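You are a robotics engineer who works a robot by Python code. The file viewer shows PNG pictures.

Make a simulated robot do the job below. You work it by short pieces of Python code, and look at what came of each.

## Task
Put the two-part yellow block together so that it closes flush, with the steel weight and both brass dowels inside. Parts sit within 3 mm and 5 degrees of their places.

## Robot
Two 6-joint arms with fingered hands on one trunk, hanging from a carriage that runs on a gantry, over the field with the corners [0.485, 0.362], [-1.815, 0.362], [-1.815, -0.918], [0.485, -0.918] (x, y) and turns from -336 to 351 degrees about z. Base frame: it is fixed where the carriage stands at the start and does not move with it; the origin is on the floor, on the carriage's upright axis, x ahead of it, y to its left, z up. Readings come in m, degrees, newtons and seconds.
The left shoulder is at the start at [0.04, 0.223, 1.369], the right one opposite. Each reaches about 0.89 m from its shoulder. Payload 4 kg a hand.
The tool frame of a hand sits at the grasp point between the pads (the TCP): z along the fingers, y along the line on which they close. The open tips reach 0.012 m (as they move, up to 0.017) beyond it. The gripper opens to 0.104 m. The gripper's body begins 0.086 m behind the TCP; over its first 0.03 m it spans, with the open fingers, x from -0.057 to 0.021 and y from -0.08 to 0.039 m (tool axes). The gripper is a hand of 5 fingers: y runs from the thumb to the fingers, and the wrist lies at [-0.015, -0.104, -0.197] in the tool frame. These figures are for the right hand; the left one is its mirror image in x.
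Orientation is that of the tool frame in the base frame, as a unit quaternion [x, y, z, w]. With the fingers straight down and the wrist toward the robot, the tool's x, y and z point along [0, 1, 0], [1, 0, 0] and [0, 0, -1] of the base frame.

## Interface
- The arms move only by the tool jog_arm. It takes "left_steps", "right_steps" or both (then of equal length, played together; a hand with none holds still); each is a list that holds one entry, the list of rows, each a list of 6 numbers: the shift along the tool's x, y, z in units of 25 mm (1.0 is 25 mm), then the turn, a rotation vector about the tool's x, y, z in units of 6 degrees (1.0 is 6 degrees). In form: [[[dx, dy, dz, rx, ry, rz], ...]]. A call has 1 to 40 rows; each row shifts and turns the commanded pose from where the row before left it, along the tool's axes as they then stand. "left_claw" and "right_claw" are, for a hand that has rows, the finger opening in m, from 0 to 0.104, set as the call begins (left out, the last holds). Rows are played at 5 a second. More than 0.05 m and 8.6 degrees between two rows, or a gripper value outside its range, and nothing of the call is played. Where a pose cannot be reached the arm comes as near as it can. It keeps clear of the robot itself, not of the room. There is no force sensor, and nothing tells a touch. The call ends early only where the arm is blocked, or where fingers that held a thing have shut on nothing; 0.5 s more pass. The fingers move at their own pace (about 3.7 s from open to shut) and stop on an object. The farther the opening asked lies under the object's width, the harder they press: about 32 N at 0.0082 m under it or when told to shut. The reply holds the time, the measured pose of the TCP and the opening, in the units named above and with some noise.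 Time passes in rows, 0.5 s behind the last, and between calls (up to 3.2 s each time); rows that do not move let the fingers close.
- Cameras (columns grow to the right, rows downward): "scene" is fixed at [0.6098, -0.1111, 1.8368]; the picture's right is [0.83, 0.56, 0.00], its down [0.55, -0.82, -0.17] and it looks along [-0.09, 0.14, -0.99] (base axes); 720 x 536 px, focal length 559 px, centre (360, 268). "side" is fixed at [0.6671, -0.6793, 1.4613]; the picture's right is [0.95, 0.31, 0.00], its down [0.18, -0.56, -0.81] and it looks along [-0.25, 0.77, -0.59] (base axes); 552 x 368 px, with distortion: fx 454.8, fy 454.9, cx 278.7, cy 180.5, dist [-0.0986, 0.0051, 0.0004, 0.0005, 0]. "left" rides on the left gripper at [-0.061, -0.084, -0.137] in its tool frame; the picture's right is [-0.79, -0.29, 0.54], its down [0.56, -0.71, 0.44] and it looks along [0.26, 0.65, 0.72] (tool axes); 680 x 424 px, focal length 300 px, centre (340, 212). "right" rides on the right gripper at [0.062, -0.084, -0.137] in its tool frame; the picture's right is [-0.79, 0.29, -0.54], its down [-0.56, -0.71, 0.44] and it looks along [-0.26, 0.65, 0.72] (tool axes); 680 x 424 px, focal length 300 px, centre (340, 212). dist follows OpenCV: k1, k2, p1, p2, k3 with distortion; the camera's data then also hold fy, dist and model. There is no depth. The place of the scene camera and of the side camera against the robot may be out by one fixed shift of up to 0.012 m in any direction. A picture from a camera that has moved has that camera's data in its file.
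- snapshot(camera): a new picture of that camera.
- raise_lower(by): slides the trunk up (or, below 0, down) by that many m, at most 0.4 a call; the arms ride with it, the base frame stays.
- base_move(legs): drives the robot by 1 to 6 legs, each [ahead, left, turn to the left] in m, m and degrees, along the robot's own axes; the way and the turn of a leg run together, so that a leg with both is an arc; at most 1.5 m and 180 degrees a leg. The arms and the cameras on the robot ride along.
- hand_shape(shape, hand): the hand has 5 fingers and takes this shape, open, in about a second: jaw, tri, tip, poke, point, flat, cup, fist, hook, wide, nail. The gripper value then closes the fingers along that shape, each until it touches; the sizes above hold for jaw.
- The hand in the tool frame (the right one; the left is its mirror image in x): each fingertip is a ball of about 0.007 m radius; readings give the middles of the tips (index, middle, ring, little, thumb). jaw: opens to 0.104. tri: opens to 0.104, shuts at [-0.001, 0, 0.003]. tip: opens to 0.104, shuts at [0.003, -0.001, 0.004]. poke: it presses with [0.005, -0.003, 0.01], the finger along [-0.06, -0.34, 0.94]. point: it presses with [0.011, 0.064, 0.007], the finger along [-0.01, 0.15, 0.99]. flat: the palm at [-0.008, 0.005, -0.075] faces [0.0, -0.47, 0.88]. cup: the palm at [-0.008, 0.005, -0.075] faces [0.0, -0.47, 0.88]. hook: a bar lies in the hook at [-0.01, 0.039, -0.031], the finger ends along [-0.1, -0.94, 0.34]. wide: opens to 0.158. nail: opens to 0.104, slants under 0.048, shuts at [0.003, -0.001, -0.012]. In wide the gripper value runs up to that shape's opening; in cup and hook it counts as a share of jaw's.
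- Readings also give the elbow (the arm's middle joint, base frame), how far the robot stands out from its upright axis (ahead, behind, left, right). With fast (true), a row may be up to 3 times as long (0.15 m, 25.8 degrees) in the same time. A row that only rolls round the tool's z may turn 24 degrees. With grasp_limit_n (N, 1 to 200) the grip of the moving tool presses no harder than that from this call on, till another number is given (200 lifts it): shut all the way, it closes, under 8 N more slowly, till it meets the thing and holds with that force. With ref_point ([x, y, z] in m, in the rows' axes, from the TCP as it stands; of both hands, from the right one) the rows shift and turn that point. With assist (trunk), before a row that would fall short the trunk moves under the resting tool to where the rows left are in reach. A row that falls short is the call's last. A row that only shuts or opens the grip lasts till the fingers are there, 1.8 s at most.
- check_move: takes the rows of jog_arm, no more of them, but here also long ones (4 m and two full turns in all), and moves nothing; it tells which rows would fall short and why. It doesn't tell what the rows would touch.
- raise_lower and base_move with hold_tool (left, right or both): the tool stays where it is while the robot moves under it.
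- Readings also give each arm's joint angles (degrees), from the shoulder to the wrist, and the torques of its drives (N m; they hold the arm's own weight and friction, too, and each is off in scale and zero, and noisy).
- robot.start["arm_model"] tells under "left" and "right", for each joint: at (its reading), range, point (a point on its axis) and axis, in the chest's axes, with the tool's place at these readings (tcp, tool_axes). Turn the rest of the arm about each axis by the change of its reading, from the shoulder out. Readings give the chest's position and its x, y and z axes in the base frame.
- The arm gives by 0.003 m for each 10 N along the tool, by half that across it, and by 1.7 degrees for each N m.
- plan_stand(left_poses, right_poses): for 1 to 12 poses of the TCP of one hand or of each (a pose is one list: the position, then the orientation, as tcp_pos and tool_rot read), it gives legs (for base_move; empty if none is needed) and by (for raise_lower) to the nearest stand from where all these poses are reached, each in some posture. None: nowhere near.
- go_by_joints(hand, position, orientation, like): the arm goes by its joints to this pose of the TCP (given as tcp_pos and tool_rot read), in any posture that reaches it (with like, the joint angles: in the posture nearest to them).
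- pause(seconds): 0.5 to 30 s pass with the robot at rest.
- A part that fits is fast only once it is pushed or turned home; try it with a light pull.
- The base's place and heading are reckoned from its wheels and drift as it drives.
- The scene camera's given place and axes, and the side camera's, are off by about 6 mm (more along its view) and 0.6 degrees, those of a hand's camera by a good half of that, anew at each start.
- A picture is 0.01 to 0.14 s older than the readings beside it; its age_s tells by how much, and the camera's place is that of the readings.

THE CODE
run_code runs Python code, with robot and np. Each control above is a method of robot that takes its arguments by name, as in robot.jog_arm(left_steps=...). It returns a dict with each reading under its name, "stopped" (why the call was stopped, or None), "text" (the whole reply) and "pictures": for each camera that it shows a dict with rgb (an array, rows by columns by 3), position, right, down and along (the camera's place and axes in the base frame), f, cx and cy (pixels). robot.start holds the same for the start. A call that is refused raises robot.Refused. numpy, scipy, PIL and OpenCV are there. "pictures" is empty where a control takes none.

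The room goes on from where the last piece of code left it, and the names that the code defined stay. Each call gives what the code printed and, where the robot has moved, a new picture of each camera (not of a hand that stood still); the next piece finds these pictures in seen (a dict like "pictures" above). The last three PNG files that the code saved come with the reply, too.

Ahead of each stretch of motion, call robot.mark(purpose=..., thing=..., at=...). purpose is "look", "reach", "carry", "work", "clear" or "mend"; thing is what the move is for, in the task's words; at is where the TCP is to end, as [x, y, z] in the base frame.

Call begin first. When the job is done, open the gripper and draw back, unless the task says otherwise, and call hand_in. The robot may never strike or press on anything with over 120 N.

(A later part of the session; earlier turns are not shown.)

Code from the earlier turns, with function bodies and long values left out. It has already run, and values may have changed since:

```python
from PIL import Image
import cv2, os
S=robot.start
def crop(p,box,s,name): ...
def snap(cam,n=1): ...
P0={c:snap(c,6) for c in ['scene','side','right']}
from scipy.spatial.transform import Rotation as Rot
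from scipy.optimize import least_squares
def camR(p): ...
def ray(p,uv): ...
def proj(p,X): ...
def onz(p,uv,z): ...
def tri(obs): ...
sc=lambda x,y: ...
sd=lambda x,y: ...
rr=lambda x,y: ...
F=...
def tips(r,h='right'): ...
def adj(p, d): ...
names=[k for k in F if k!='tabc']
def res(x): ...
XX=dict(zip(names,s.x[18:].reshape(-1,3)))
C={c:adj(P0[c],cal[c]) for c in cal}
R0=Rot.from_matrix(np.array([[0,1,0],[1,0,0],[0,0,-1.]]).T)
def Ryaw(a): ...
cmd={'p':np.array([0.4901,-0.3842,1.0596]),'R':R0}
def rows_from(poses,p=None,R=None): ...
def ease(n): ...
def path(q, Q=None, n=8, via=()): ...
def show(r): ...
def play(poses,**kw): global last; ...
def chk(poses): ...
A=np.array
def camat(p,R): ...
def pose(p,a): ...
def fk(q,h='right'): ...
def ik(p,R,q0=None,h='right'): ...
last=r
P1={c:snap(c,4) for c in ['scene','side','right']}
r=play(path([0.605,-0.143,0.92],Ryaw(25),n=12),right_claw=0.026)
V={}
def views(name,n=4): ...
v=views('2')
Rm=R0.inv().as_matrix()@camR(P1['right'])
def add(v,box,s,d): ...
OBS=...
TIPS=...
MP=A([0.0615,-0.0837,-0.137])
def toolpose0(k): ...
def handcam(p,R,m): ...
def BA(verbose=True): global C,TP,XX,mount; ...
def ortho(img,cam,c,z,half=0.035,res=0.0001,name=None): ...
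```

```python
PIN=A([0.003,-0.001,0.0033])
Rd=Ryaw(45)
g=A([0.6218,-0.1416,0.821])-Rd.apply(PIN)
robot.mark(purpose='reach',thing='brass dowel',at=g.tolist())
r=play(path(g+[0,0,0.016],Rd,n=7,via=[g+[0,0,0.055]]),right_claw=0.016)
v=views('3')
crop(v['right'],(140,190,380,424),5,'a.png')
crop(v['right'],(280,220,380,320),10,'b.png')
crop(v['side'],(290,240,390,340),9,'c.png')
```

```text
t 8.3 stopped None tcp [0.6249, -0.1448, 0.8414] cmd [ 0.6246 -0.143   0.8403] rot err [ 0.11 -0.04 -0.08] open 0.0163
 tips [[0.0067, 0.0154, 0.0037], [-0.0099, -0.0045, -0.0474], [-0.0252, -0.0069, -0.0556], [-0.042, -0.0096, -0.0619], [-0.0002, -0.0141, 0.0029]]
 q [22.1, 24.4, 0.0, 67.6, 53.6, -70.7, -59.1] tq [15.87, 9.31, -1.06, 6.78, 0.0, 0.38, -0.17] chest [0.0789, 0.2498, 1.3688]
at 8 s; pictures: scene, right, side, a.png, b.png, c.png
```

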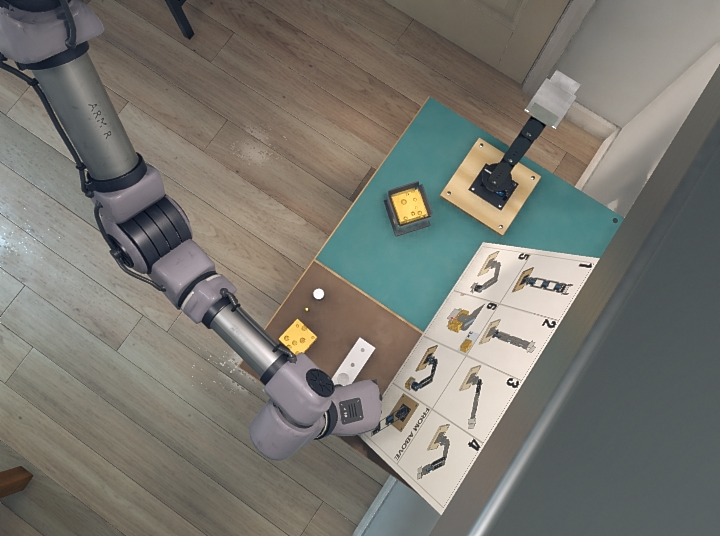

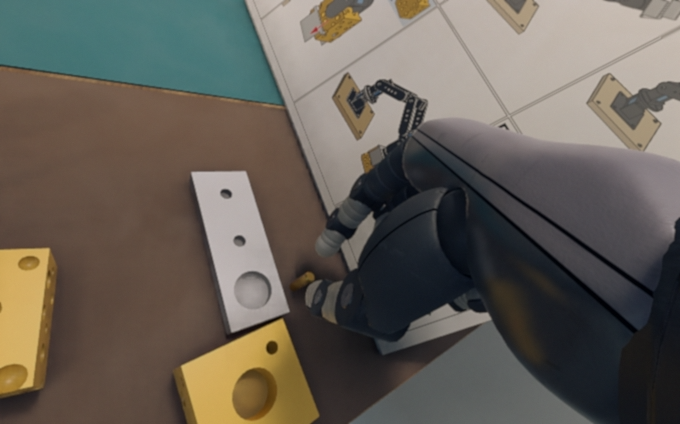

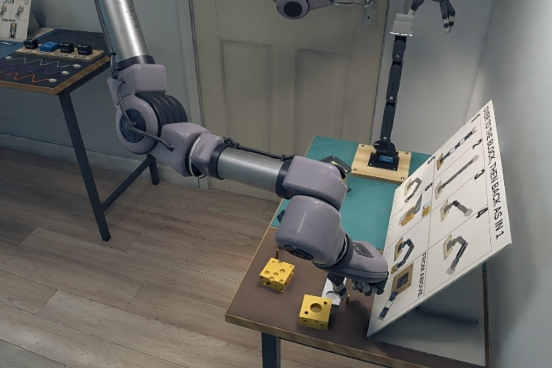

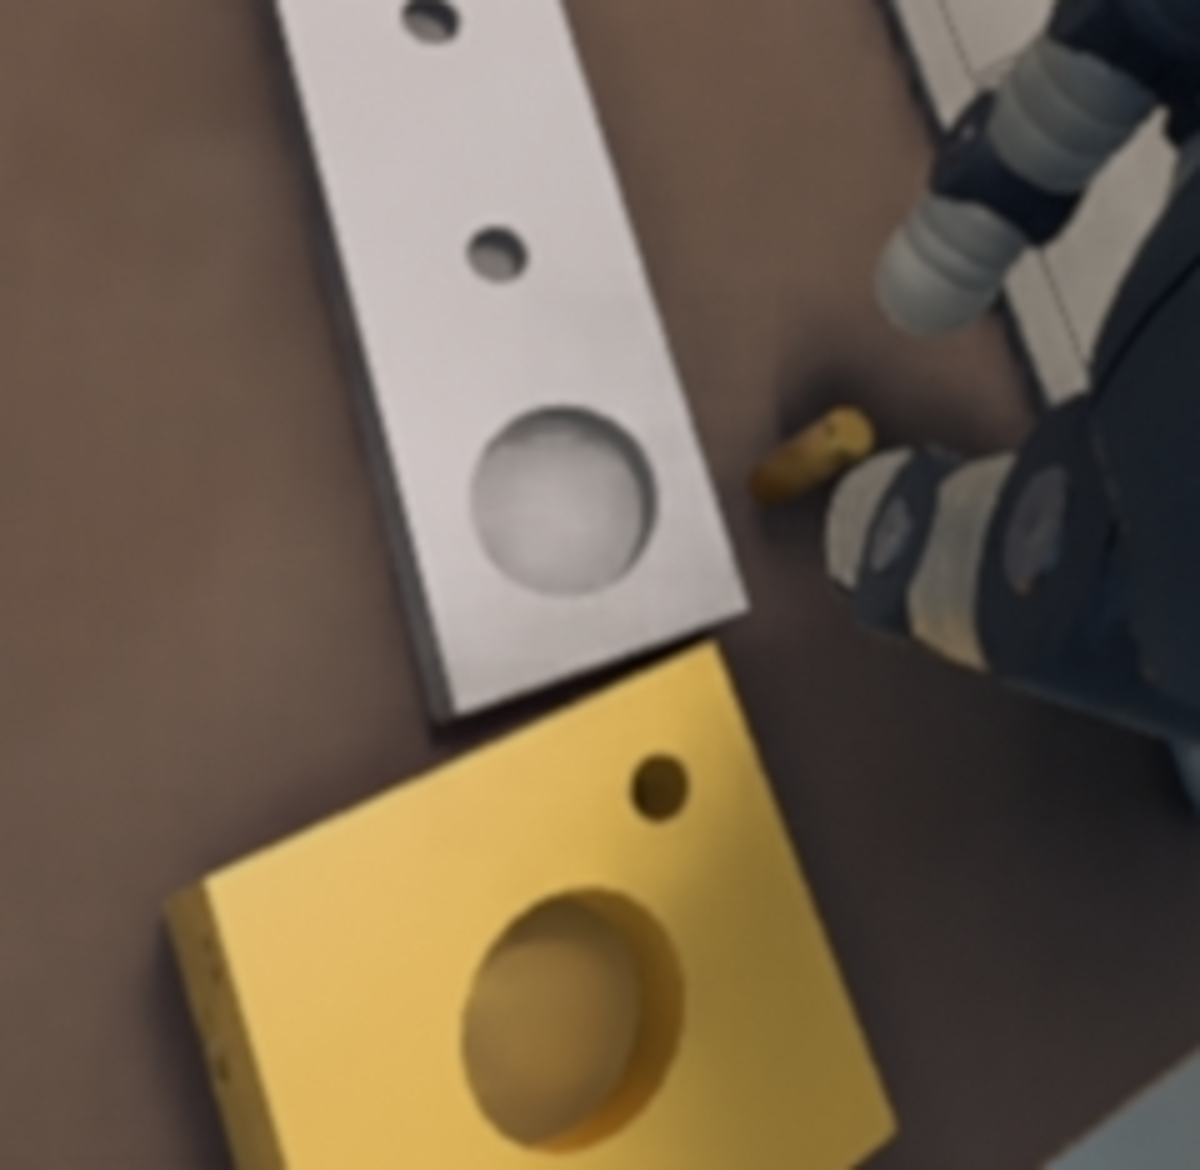

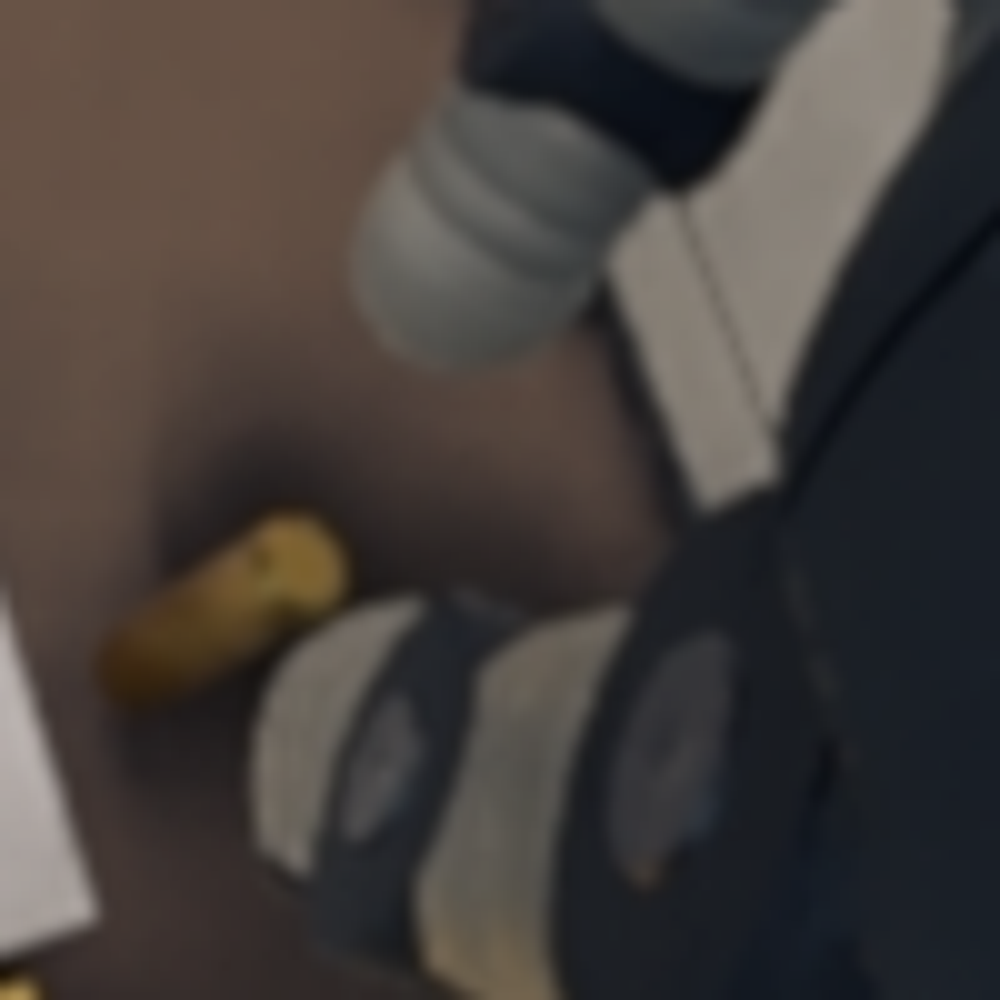

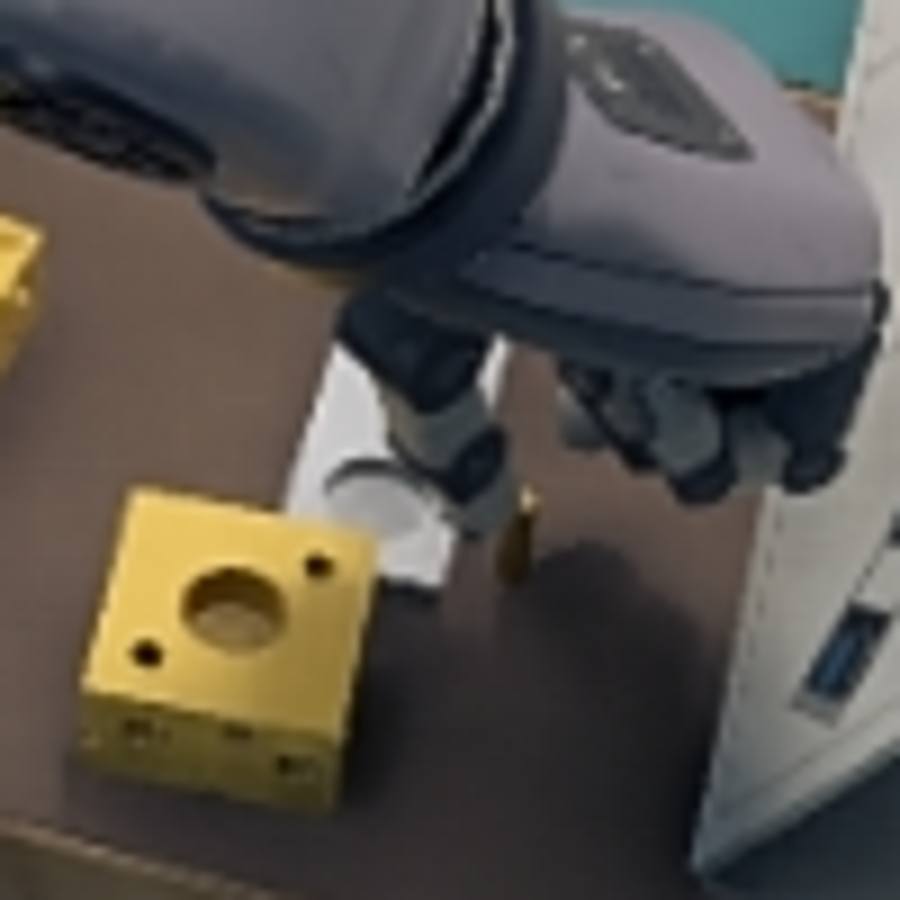

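```python
add('3',(140,190),5,dict(Ph1=(431,20),Ph2=(497,254),Ph3=(564,500),P3=(751,610),P4=(456,716),B_fl=(714,639),B_fr=(899,1129),B_nl=(204,880),B_h2=(660,787),B_c=(574,1017)))
add('3',(280,220),10,dict(D2=(296,564),D2b=(146,657)))
TIPS+=[('3','right',0,(280+46.8,220+25.8)),('3','side',4,(290+482/9,240+503/9))]
BA()
def totool(k,X): return TP[k][1].inv().apply(A(X)-TP[k][0])
print(totool('3',XX['D2']),totool('3',XX['D2b']))
def circ(c,r,n=(0,0,1),m=48):
    n=A(n,float)/np.linalg.norm(n);a=np.cross(n,[1,0,0.01]);a/=np.linalg.norm(a);b=np.cross(n,a);t=np.linspace(0,2*np.pi,m)
    return A(c)+r*(np.outer(np.cos(t),a)+np.outer(np.sin(t),b))
def ball(cam,c,r): return circ(c,r,A(c)-cam['position'])
def overlay(img,cam,curves,box,s,name,gain=1.0):
    a=np.clip(img['avg']*gain,0,255)[box[1]:box[3],box[0]:box[2]].astype(np.float32)
    im=np.clip(cv2.resize(a,None,fx=s,fy=s,interpolation=cv2.INTER_CUBIC),0,255).astype(np.uint8).copy()
    cols=[(255,0,0),(0,255,0),(0,200,255),(255,0,255),(255,255,255)]
    for i,cv in enumerate(curves):
        uv=(proj(cam,cv)-box[:2])*s-.5
        cv2.polylines(im,[np.round(uv*16).astype(np.int32)],False,cols[i%5],1,cv2.LINE_AA,4)
    Image.fromarray(im).save(name)
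def tipw(k,i): return TP[k][0]+TP[k][1].apply(V[k]['r']['right_fingertips'][i])
k='3'
overlay(V[k]['right'],C[k],[ball(C[k],tipw(k,0),.007),ball(C[k],tipw(k,4),.0075),circ(XX['D2'],.0028),circ(XX['D2']-[0,0,.024],.0028)],(280,220,380,320),10,'a.png',1.6)
overlay(V[k]['side'],C['side'],[ball(C['side'],tipw(k,0),.007),ball(C['side'],tipw(k,4),.0075),circ(XX['D2'],.0028),circ(XX['D2']-[0,0,.024],.0028)],(325,265,375,315),18,'b.png',1.6)
```

```text
cost 63.76135705042786 n 168 mount [-0.0054  0.0013  0.0015  0.0029 -0.0021  0.0023] sd [0.0005 0.0005 0.0006 0.0024 0.0021 0.0026]
0 [ 0.4908 -0.3832  1.0595] [ 0.0008  0.0012 -0.0002 -0.0002 -0.0004  0.001 ]
1 [ 0.57   -0.1341  1.0604] [ 0.0001  0.0001  0.0002 -0.0002 -0.0005  0.0017]
2 [ 0.6043 -0.1424  0.9188] [ 0.     -0.0001 -0.0006  0.0001  0.0003 -0.0002]
3 [ 0.6247 -0.1446  0.8415] [-0.0001 -0.      0.0005  0.0003  0.0005 -0.0015]
B_c [ 0.5749 -0.1845  0.8242]; B_fl [ 0.5983 -0.1581  0.8237]; B_fr [ 0.6015 -0.2072  0.8243]; B_h1 [ 0.5622 -0.1993  0.8246]; B_h2 [ 0.5881 -0.1694  0.8245]; B_nl [ 0.549  -0.1619  0.8242]; B_nr [ 0.5525 -0.2102  0.8232]; B_nrb [ 0.5528 -0.2105  0.8009]; Bd [ 0.6678 -0.2029  0.8042]; D1 [ 0.4691 -0.0725  0.8245]; D2 [ 0.6221 -0.1414  0.8237]; D2b [ 0.623  -0.1412  0.8004]; P1 [ 0.5761 -0.059   0.8082]; P2 [ 0.6108 -0.0591  0.809 ]; P3 [ 0.6103 -0.156   0.8097]; P4 [ 0.5756 -0.1558  0.8093]; Ph1 [ 0.5932 -0.0755  0.8091]; Ph2 [ 0.593  -0.1075  0.8095]; Ph3 [ 0.593  -0.1375  0.8087]; T1 [ 0.4652 -0.0952  0.8243]; T2 [ 0.5137 -0.1025  0.8245]; T3 [ 0.5064 -0.1514  0.8256]; T4 [ 0.458  -0.1439  0.8247]; W [ 0.4707 -0.0374  0.8238]; big 0 B_nr [-0.6999  0.2852]
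big side D2b [ 0.4028 -0.682 ]
big 1 B_nr [ 0.7938 -0.0494]
0 right 0 [0.4504 0.501 ]
0 right 1 [-0.8892  0.6681]
0 right 4 [ 0.9457 -1.3679]
0 scene 0 [-0.3668 -0.0893]
0 side 3 [-0.1702  0.5729]
0 side 2 [ 0.3878 -1.1526]
2 right 0 [0.0245 1.6954]
2 side 4 [-0.617  -1.0491]
3 right 0 [-0.2072  0.0671]
3 side 4 [-0.4028 -1.2592]
[0.0041 0.0005 0.0178] [0.0036 0.0013 0.0411]
at 8 s; pictures: a.png, b.png
```

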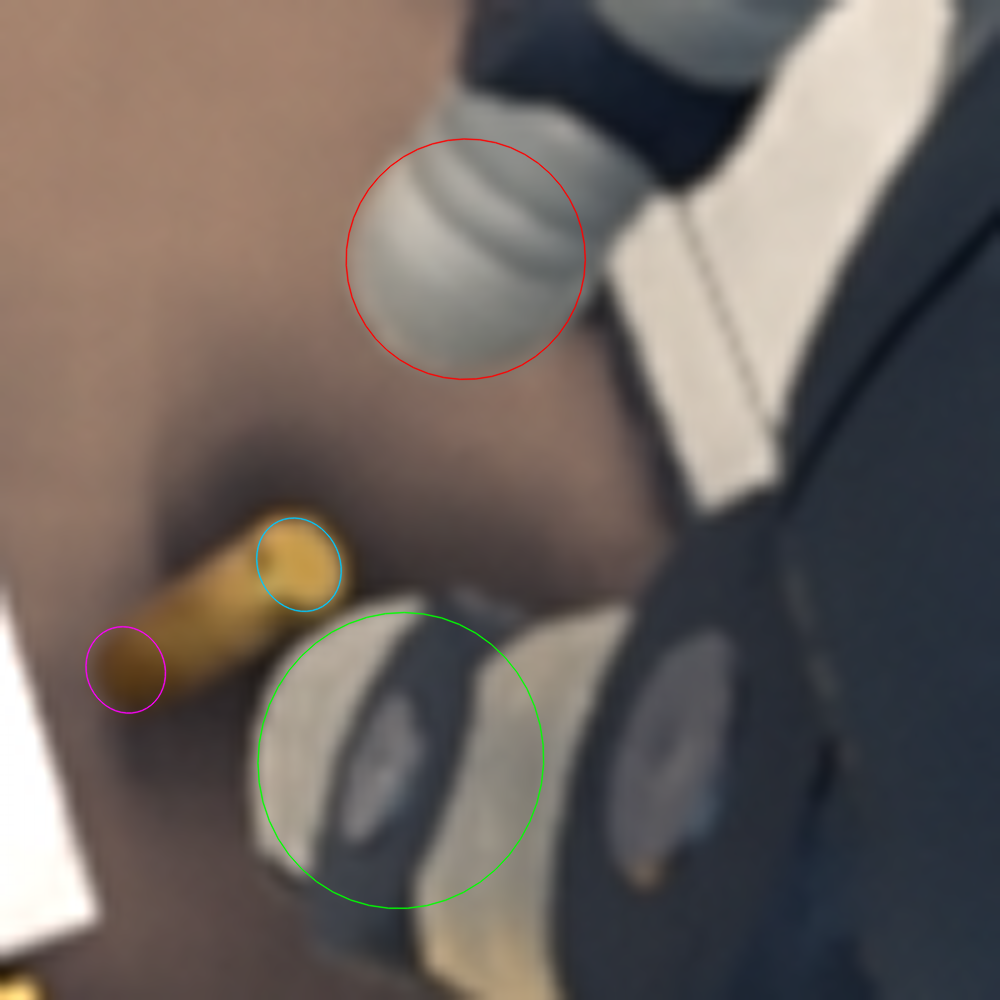

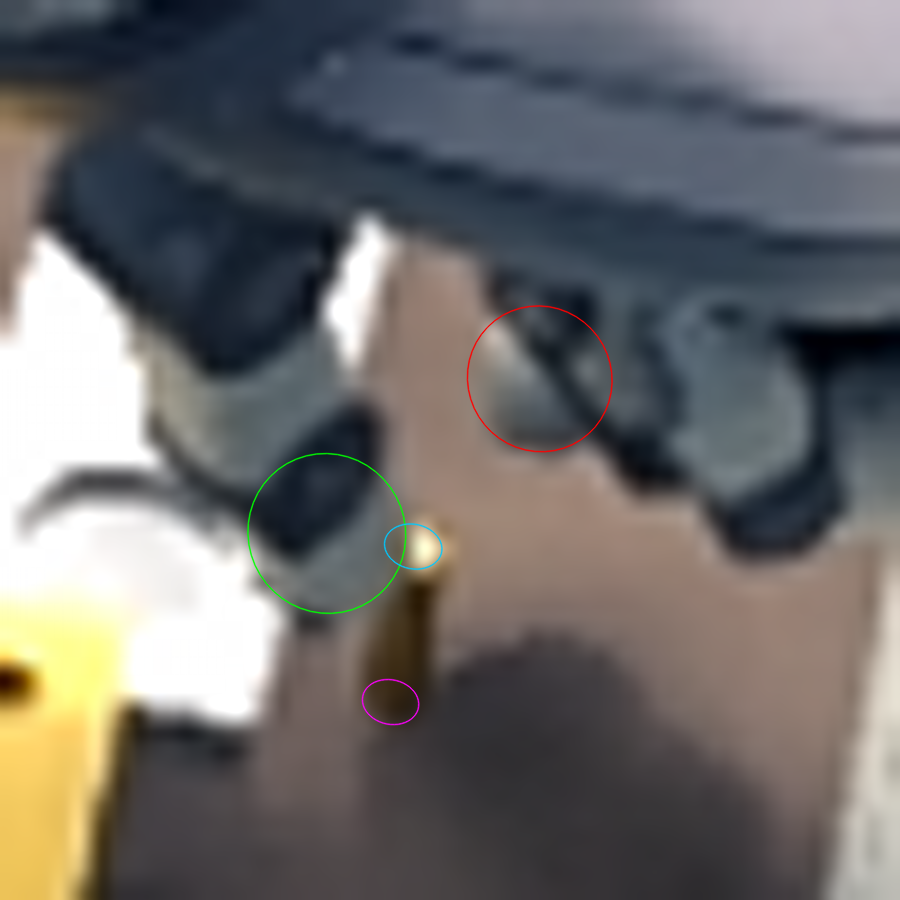

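```python
g=cmd['p']+Rd.apply([0.0007,0.0008,0.019])
r=play(path(g,Rd,n=4))
v=views('4')
crop(v['right'],(140,170,380,424),5,'a.png')
crop(v['right'],(280,220,380,320),10,'b.png')
crop(v['side'],(290,240,390,340),9,'c.png')
```

```text
t 9.5 stopped None tcp [0.6233, -0.1426, 0.8208] cmd [ 0.6247 -0.142   0.8213] rot err [-0.04 -0.11 -0.08] open 0.0168
 tips [[0.0067, 0.0154, 0.0037], [-0.0099, -0.0045, -0.0474], [-0.0252, -0.0069, -0.0556], [-0.042, -0.0096, -0.0619], [0.0005, -0.0163, 0.0025]]
 q [22.9, 23.4, 0.0, 63.2, 53.6, -68.4, -62.2] tq [15.73, 8.09, -1.05, 6.84, -0.13, 0.34, -0.25] chest [0.079, 0.2498, 1.3688]
at 9 s; pictures: scene, right, side, a.png, b.png, c.png
```

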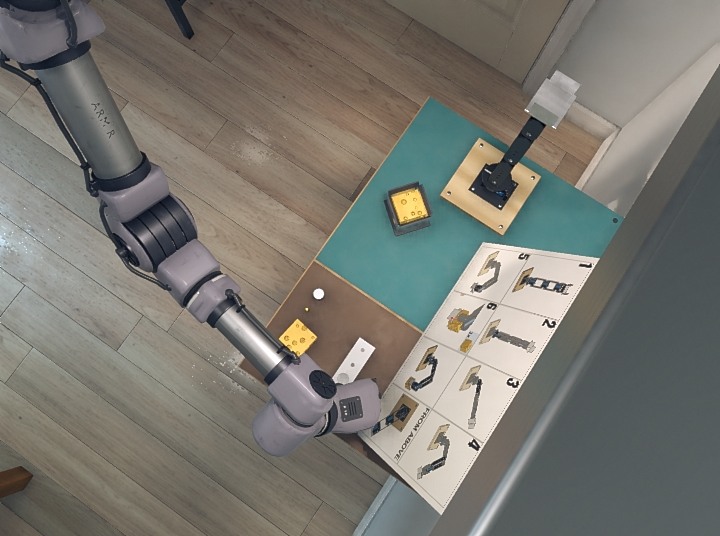

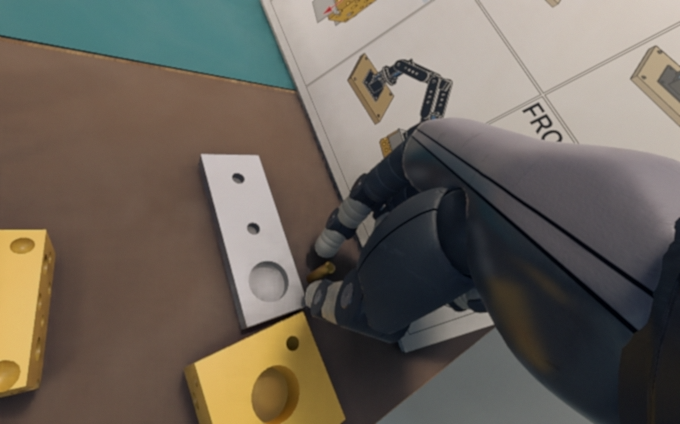

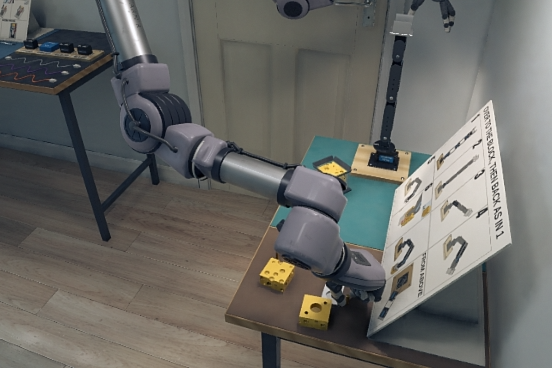

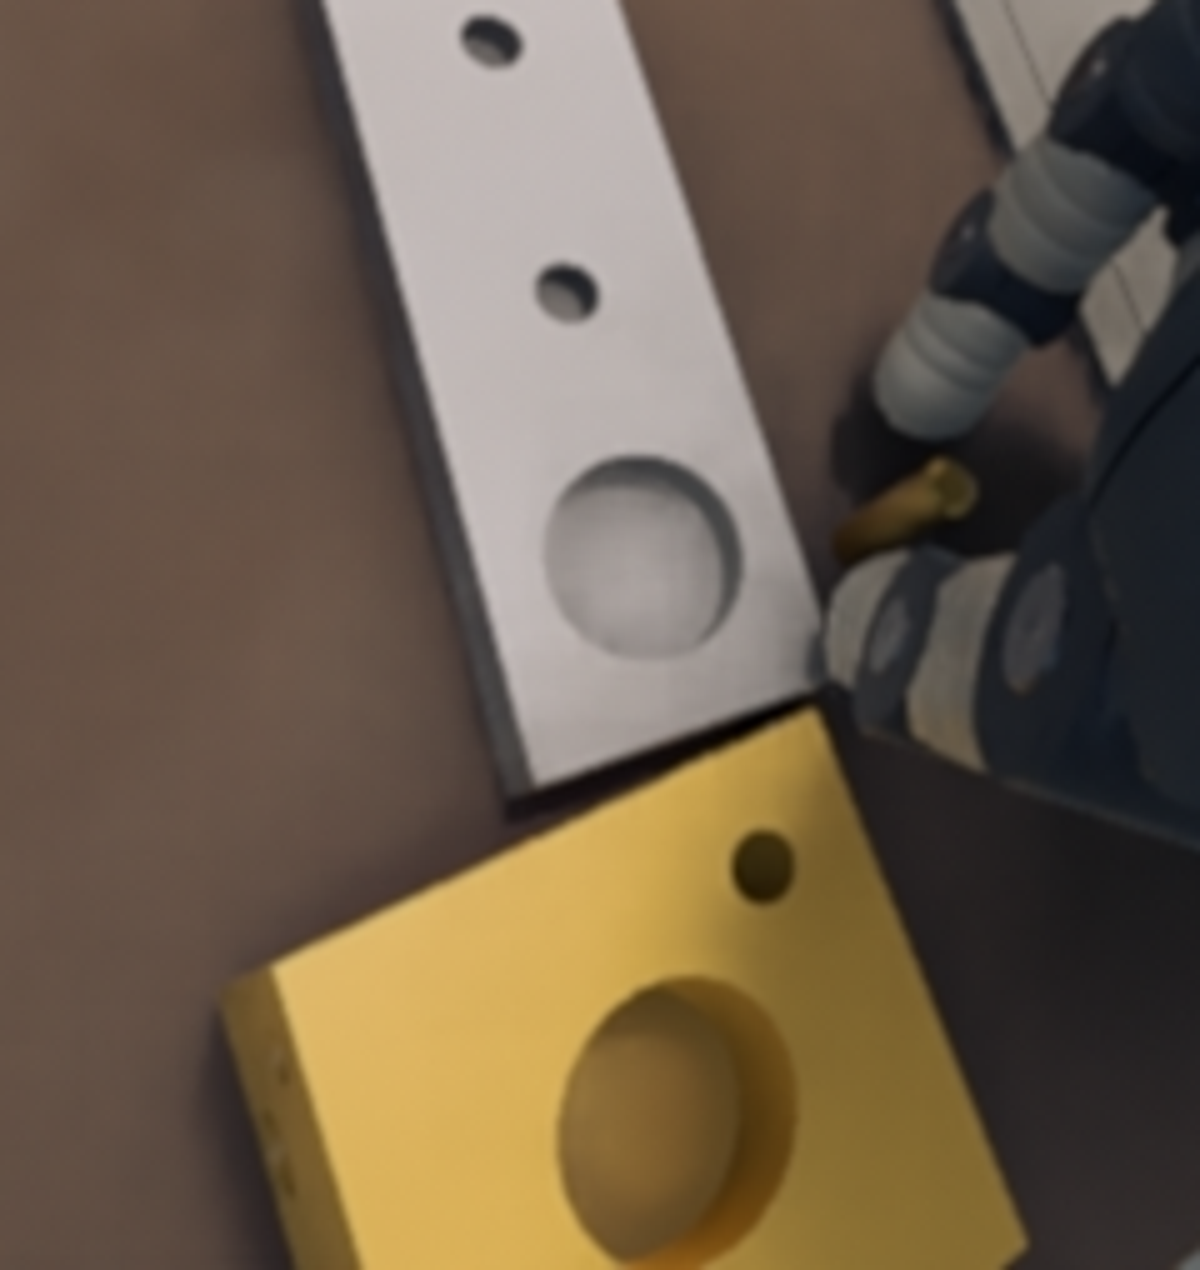

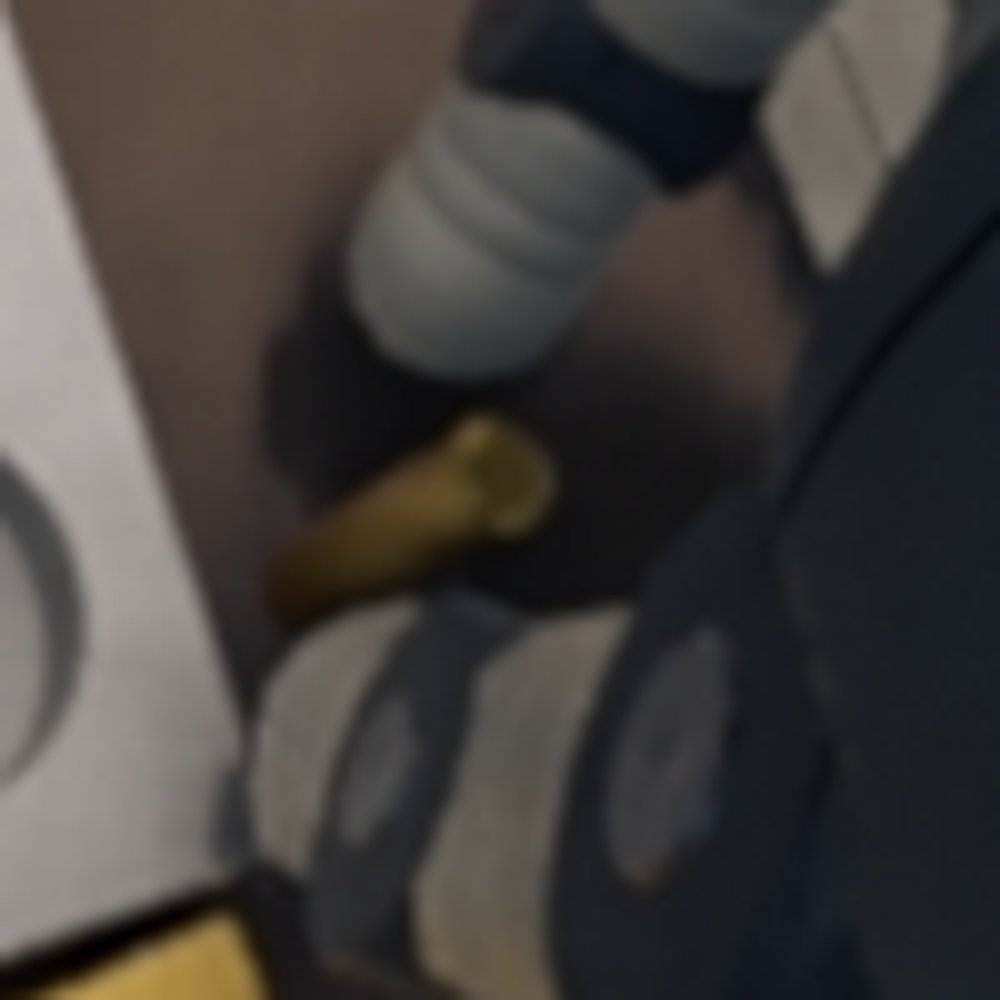

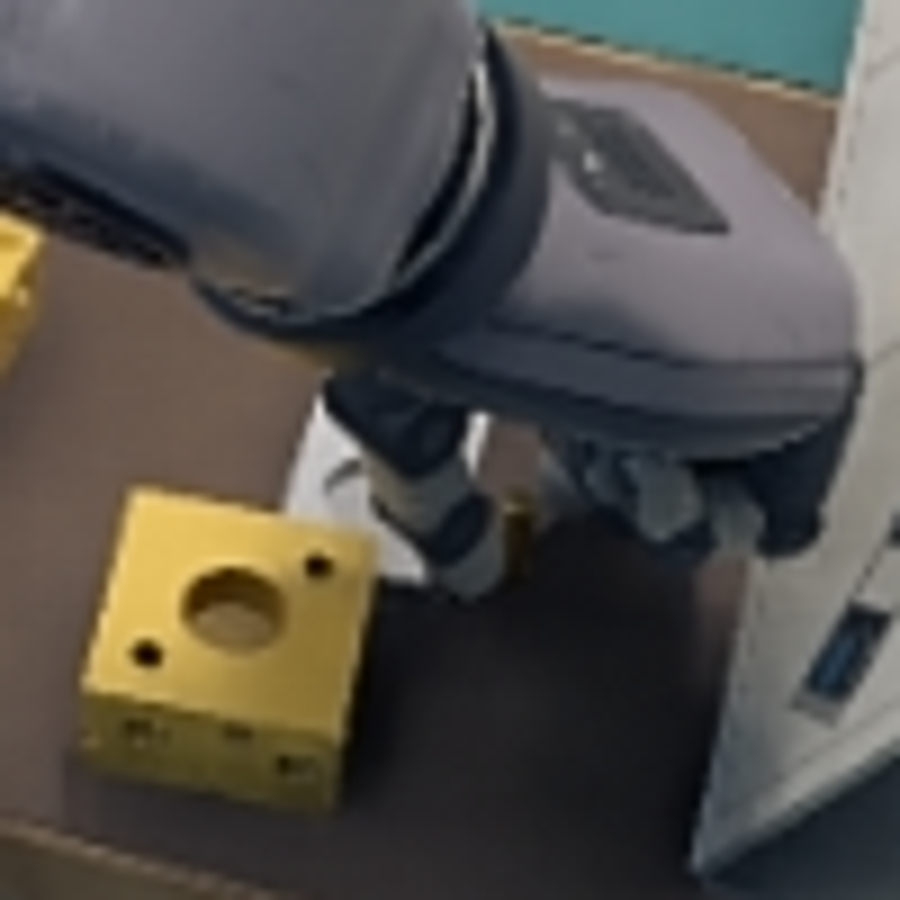

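```python
add('4',(140,170),5,dict(Ph1=(492,42),Ph2=(567,293),Ph3=(644,558),P4=(536,789),B_fl=(815,705),B_fr=(1031,1245),B_nl=(270,966),B_h2=(763,866),B_c=(678,1123)))
add('4',(280,220),10,dict(D2=(501,474)))
BA()
print(totool('4',XX['D2']))
k='4'
overlay(V[k]['right'],C[k],[ball(C[k],tipw(k,0),.007),ball(C[k],tipw(k,4),.0075),circ(XX['D2'],.003),circ(XX['D2']-[0,0,.023],.003)],(280,220,380,320),10,'a.png',2)
```

```text
cost 69.5103895542327 n 188 mount [-0.0054  0.001   0.0014  0.0041 -0.0021  0.0028] sd [0.0005 0.0005 0.0006 0.0023 0.002  0.0026]
0 [ 0.4908 -0.3833  1.0594] [ 0.0007  0.0011 -0.0002 -0.0004 -0.0002  0.0011]
1 [ 0.57   -0.1341  1.0604] [ 0.      0.0001  0.0002 -0.     -0.0004  0.0018]
2 [ 0.6045 -0.1422  0.9187] [ 0.0002  0.     -0.0006  0.0003  0.0002 -0.    ]
3 [ 0.6249 -0.1443  0.8414] [ 0.0001  0.0003  0.0004  0.0002  0.0003 -0.0014]
4 [ 0.6235 -0.1432  0.8211] [-0.0003 -0.0005  0.0002  0.0004  0.     -0.0003]
B_c [ 0.575  -0.1843  0.824 ]; B_fl [ 0.5984 -0.1578  0.8236]; B_fr [ 0.6018 -0.2069  0.8241]; B_h1 [ 0.5623 -0.1991  0.8244]; B_h2 [ 0.5882 -0.1691  0.8243]; B_nl [ 0.5491 -0.1616  0.824 ]; B_nr [ 0.5526 -0.21    0.823 ]; B_nrb [ 0.5529 -0.2103  0.8007]; Bd [ 0.6681 -0.2026  0.8041]; D1 [ 0.4692 -0.0721  0.8243]; D2 [ 0.6223 -0.1411  0.8235]; D2b [ 0.6232 -0.1409  0.8002]; P1 [ 0.5762 -0.0586  0.8081]; P2 [ 0.611  -0.0587  0.809 ]; P3 [ 0.6105 -0.1557  0.8096]; P4 [ 0.5757 -0.1555  0.8097]; Ph1 [ 0.5933 -0.0751  0.809 ]; Ph2 [ 0.5932 -0.1071  0.8092]; Ph3 [ 0.5931 -0.1372  0.8085]; T1 [ 0.4653 -0.0949  0.824 ]; T2 [ 0.5138 -0.1022  0.8243]; T3 [ 0.5065 -0.1511  0.8254]; T4 [ 0.4581 -0.1436  0.8245]; W [ 0.4708 -0.037   0.8236]; big 0 B_nr [-0.7036  0.2819]
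big side D2b [ 0.4056 -0.6837]
big 1 B_nr [ 0.7963 -0.0435]
0 right 0 [0.4347 0.6016]
0 right 1 [-0.9166  0.747 ]
0 right 4 [ 1.0707 -1.5782]
0 scene 0 [-0.4651 -0.083 ]
0 side 3 [-0.188   0.5566]
0 side 2 [ 0.3416 -1.1407]
2 right 0 [0.0463 1.7142]
2 side 4 [-0.6001 -1.0171]
3 right 0 [-0.1815  0.079 ]
3 side 4 [-0.3775 -1.2655]
[ 0.0024  0.0006 -0.0024]
at 9 s; pictures: a.png
```

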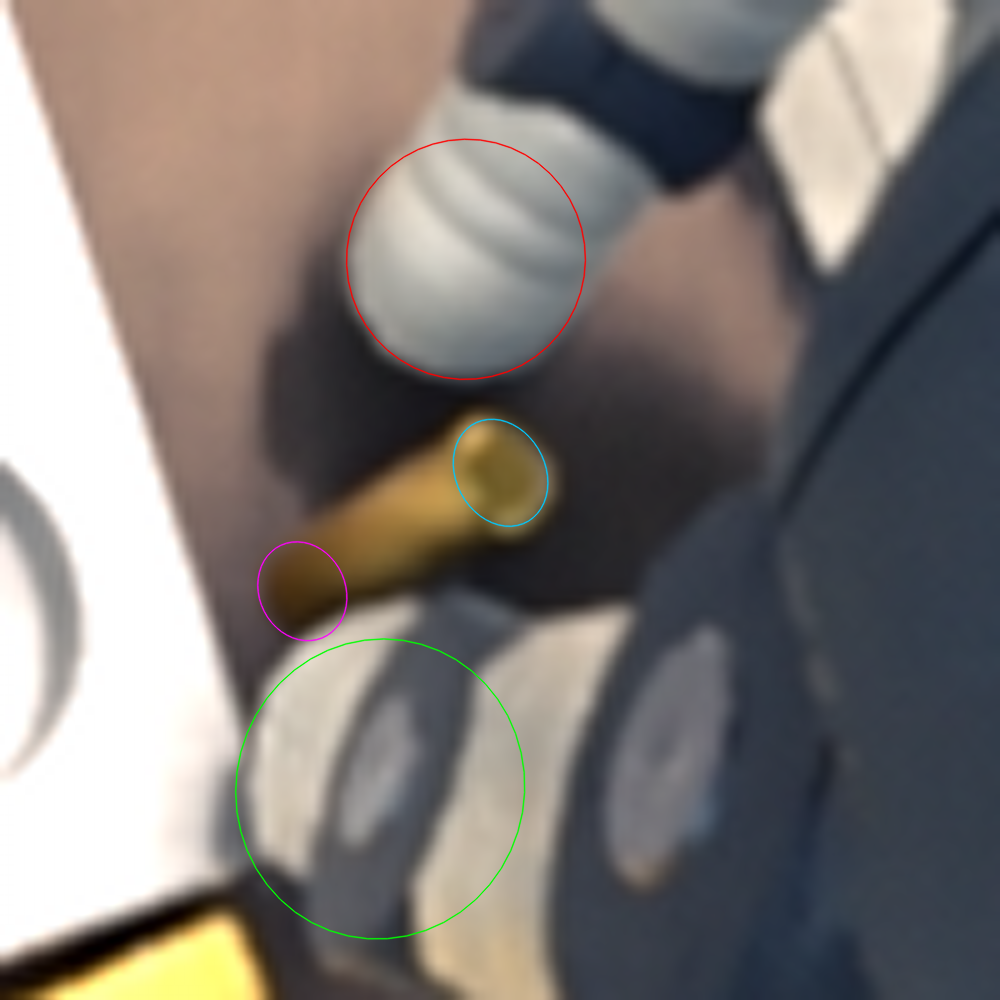

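```python
g=cmd['p']+Rd.apply([-0.001,0.0003,-0.0003])
r=play([(g,Rd)]*8,right_claw=0.0,grasp_limit_n=6)
v=views('5')
crop(np.clip(v['right']['avg']*2,0,255).astype(np.uint8),(280,220,380,320),10,'b.png')
crop(np.clip(v['side']['avg']*1.7,0,255).astype(np.uint8),(290,240,390,340),9,'c.png')
```

```text
t 11.5 stopped None tcp [0.6244, -0.1436, 0.822] cmd [ 0.6256 -0.1424  0.8216] rot err [-0.04 -0.11 -0.08] open 0.0015
 tips [[0.0058, 0.005, 0.0036], [-0.0106, -0.0038, -0.0563], [-0.0273, -0.0059, -0.0642], [-0.042, -0.009, -0.068], [-0.0012, -0.0086, 0.002]]
 q [23.1, 23.5, 0.0, 63.1, 53.6, -68.5, -62.2] tq [15.8, 8.37, -1.17, 6.73, -0.05, 0.32, -0.19] chest [0.0789, 0.2498, 1.3688]
at 11 s; pictures: scene, right, side, b.png, c.png
```

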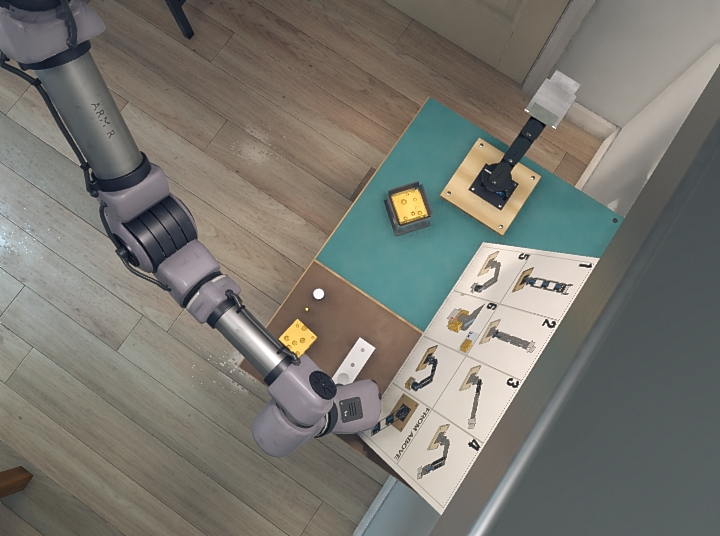

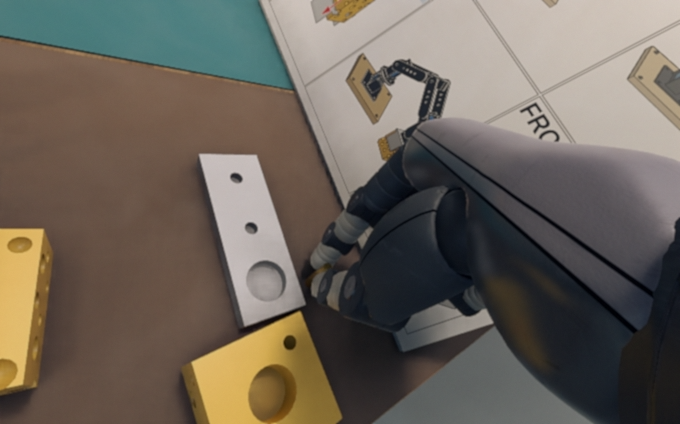

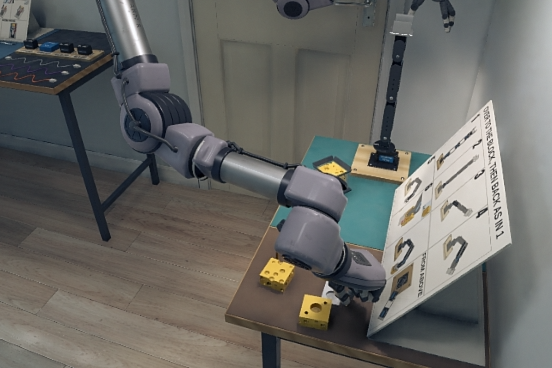

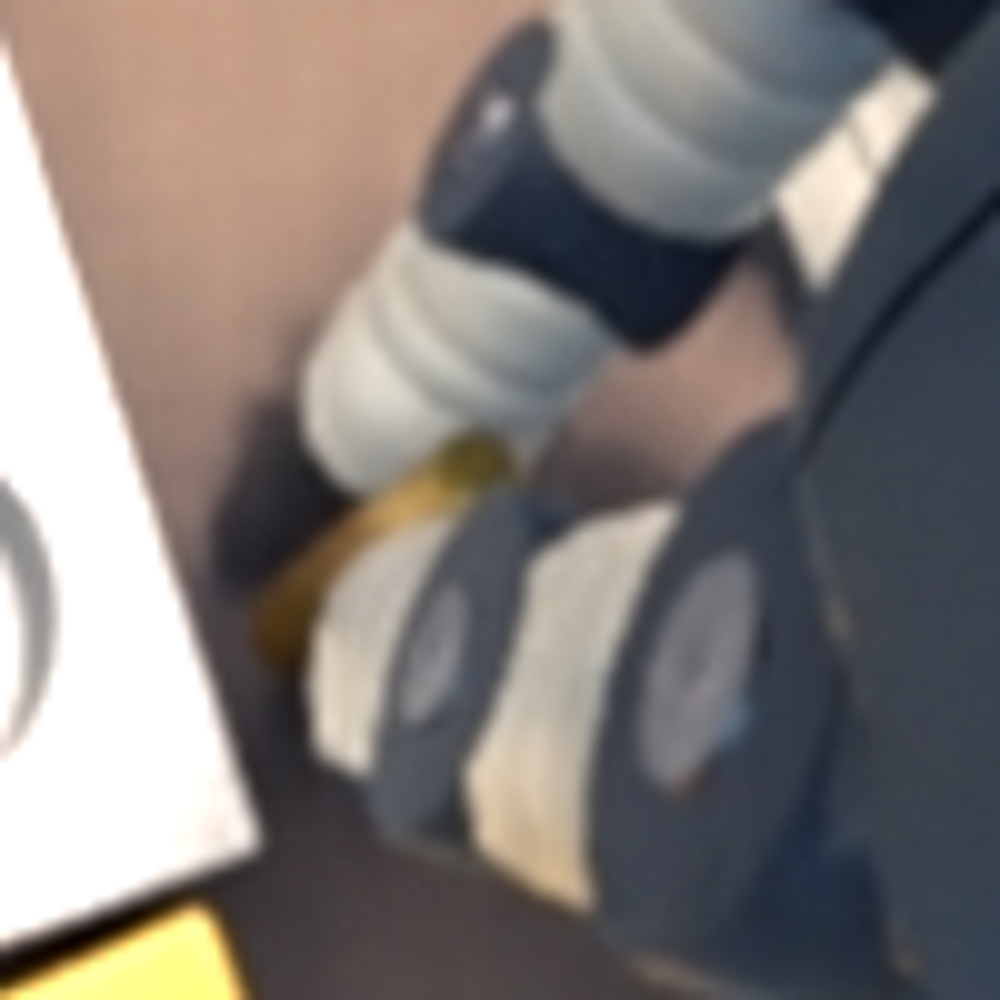

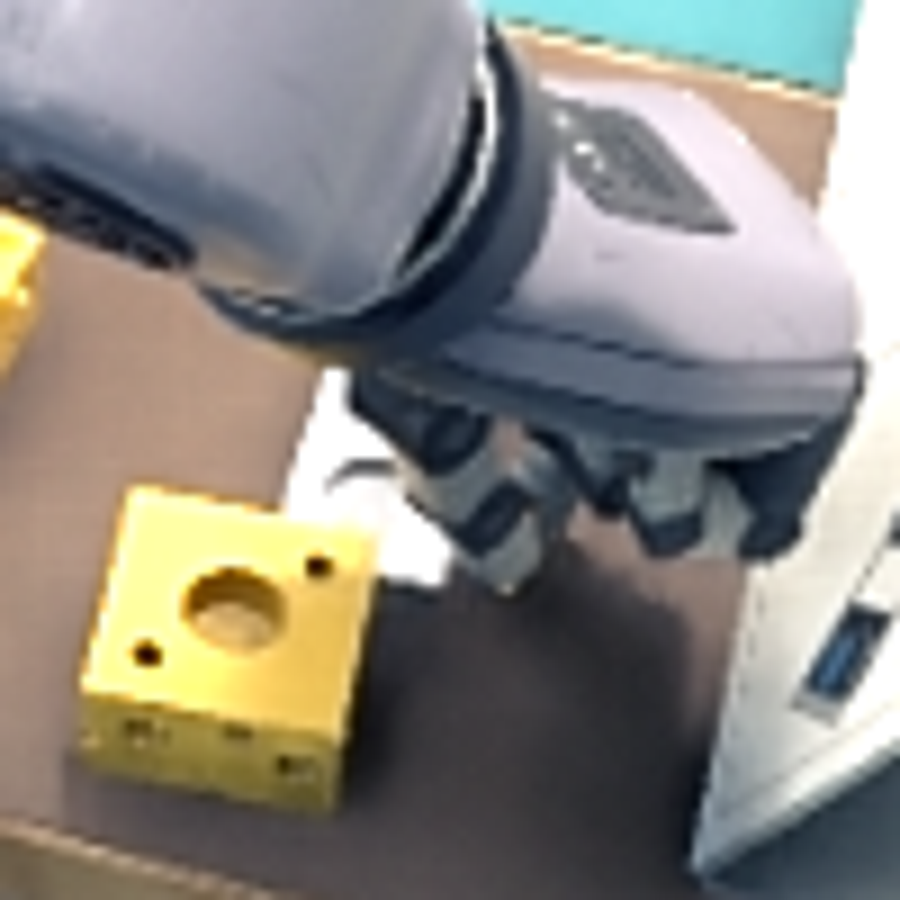

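```python
TC=handcam(np.zeros(3),Rot.identity(),mount)  # camera in tool frame
LD=0.0222
def dowel_from(top_uv,bot_uv,pin):
    def f(x):
        t=x[:3];d=A([x[3],x[4],1]);d/=np.linalg.norm(d);b=t+LD*d
        e=(pin-t)-d*((pin-t)@d)
        return np.r_[(proj(TC,t)[0]-top_uv)/.4,(proj(TC,b)[0]-bot_uv)/.5,e/0.0007]
    s=least_squares(f,[0.003,0,-0.002,0,0],x_scale=[.001]*3+[.05]*2);x=s.x;d=A([x[3],x[4],1]);d/=np.linalg.norm(d)
    print('top',x[:3],'bot',x[:3]+LD*d,'lean deg',np.degrees(np.arctan(x[3:])),s.cost);return x[:3],x[:3]+LD*d
cc=lambda x,y:A([280+x/10,220+y/10])
dowel_from(cc(501,474),cc(312,585),A([0.0024,0.0006,0.003]))
t,b=dowel_from(cc(482,478),cc(295,625),A([0.0026,-0.001,0.003]))
overlay(V['5']['right'],TC,[circ(t,.0027,b-t),circ(b,.0027,b-t)],(295,250,345,300),20,'a.png',2.2)
t4=totool('4',XX['D2'])
overlay(V['4']['right'],TC,[circ(t4,.0027),circ(t4+[0,0,LD],.0027)],(295,250,345,300),20,'b.png',2.2)
```

```text
top [ 0.0023  0.0005 -0.0024] bot [0.0023 0.0008 0.0198] lean deg [-0.2014  0.833 ] 0.007734482259566817
top [ 0.0033 -0.0004 -0.0024] bot [ 0.0023 -0.002   0.0197] lean deg [-2.4861 -4.312 ] 0.2406979317369519
at 11 s; pictures: a.png, b.png
```

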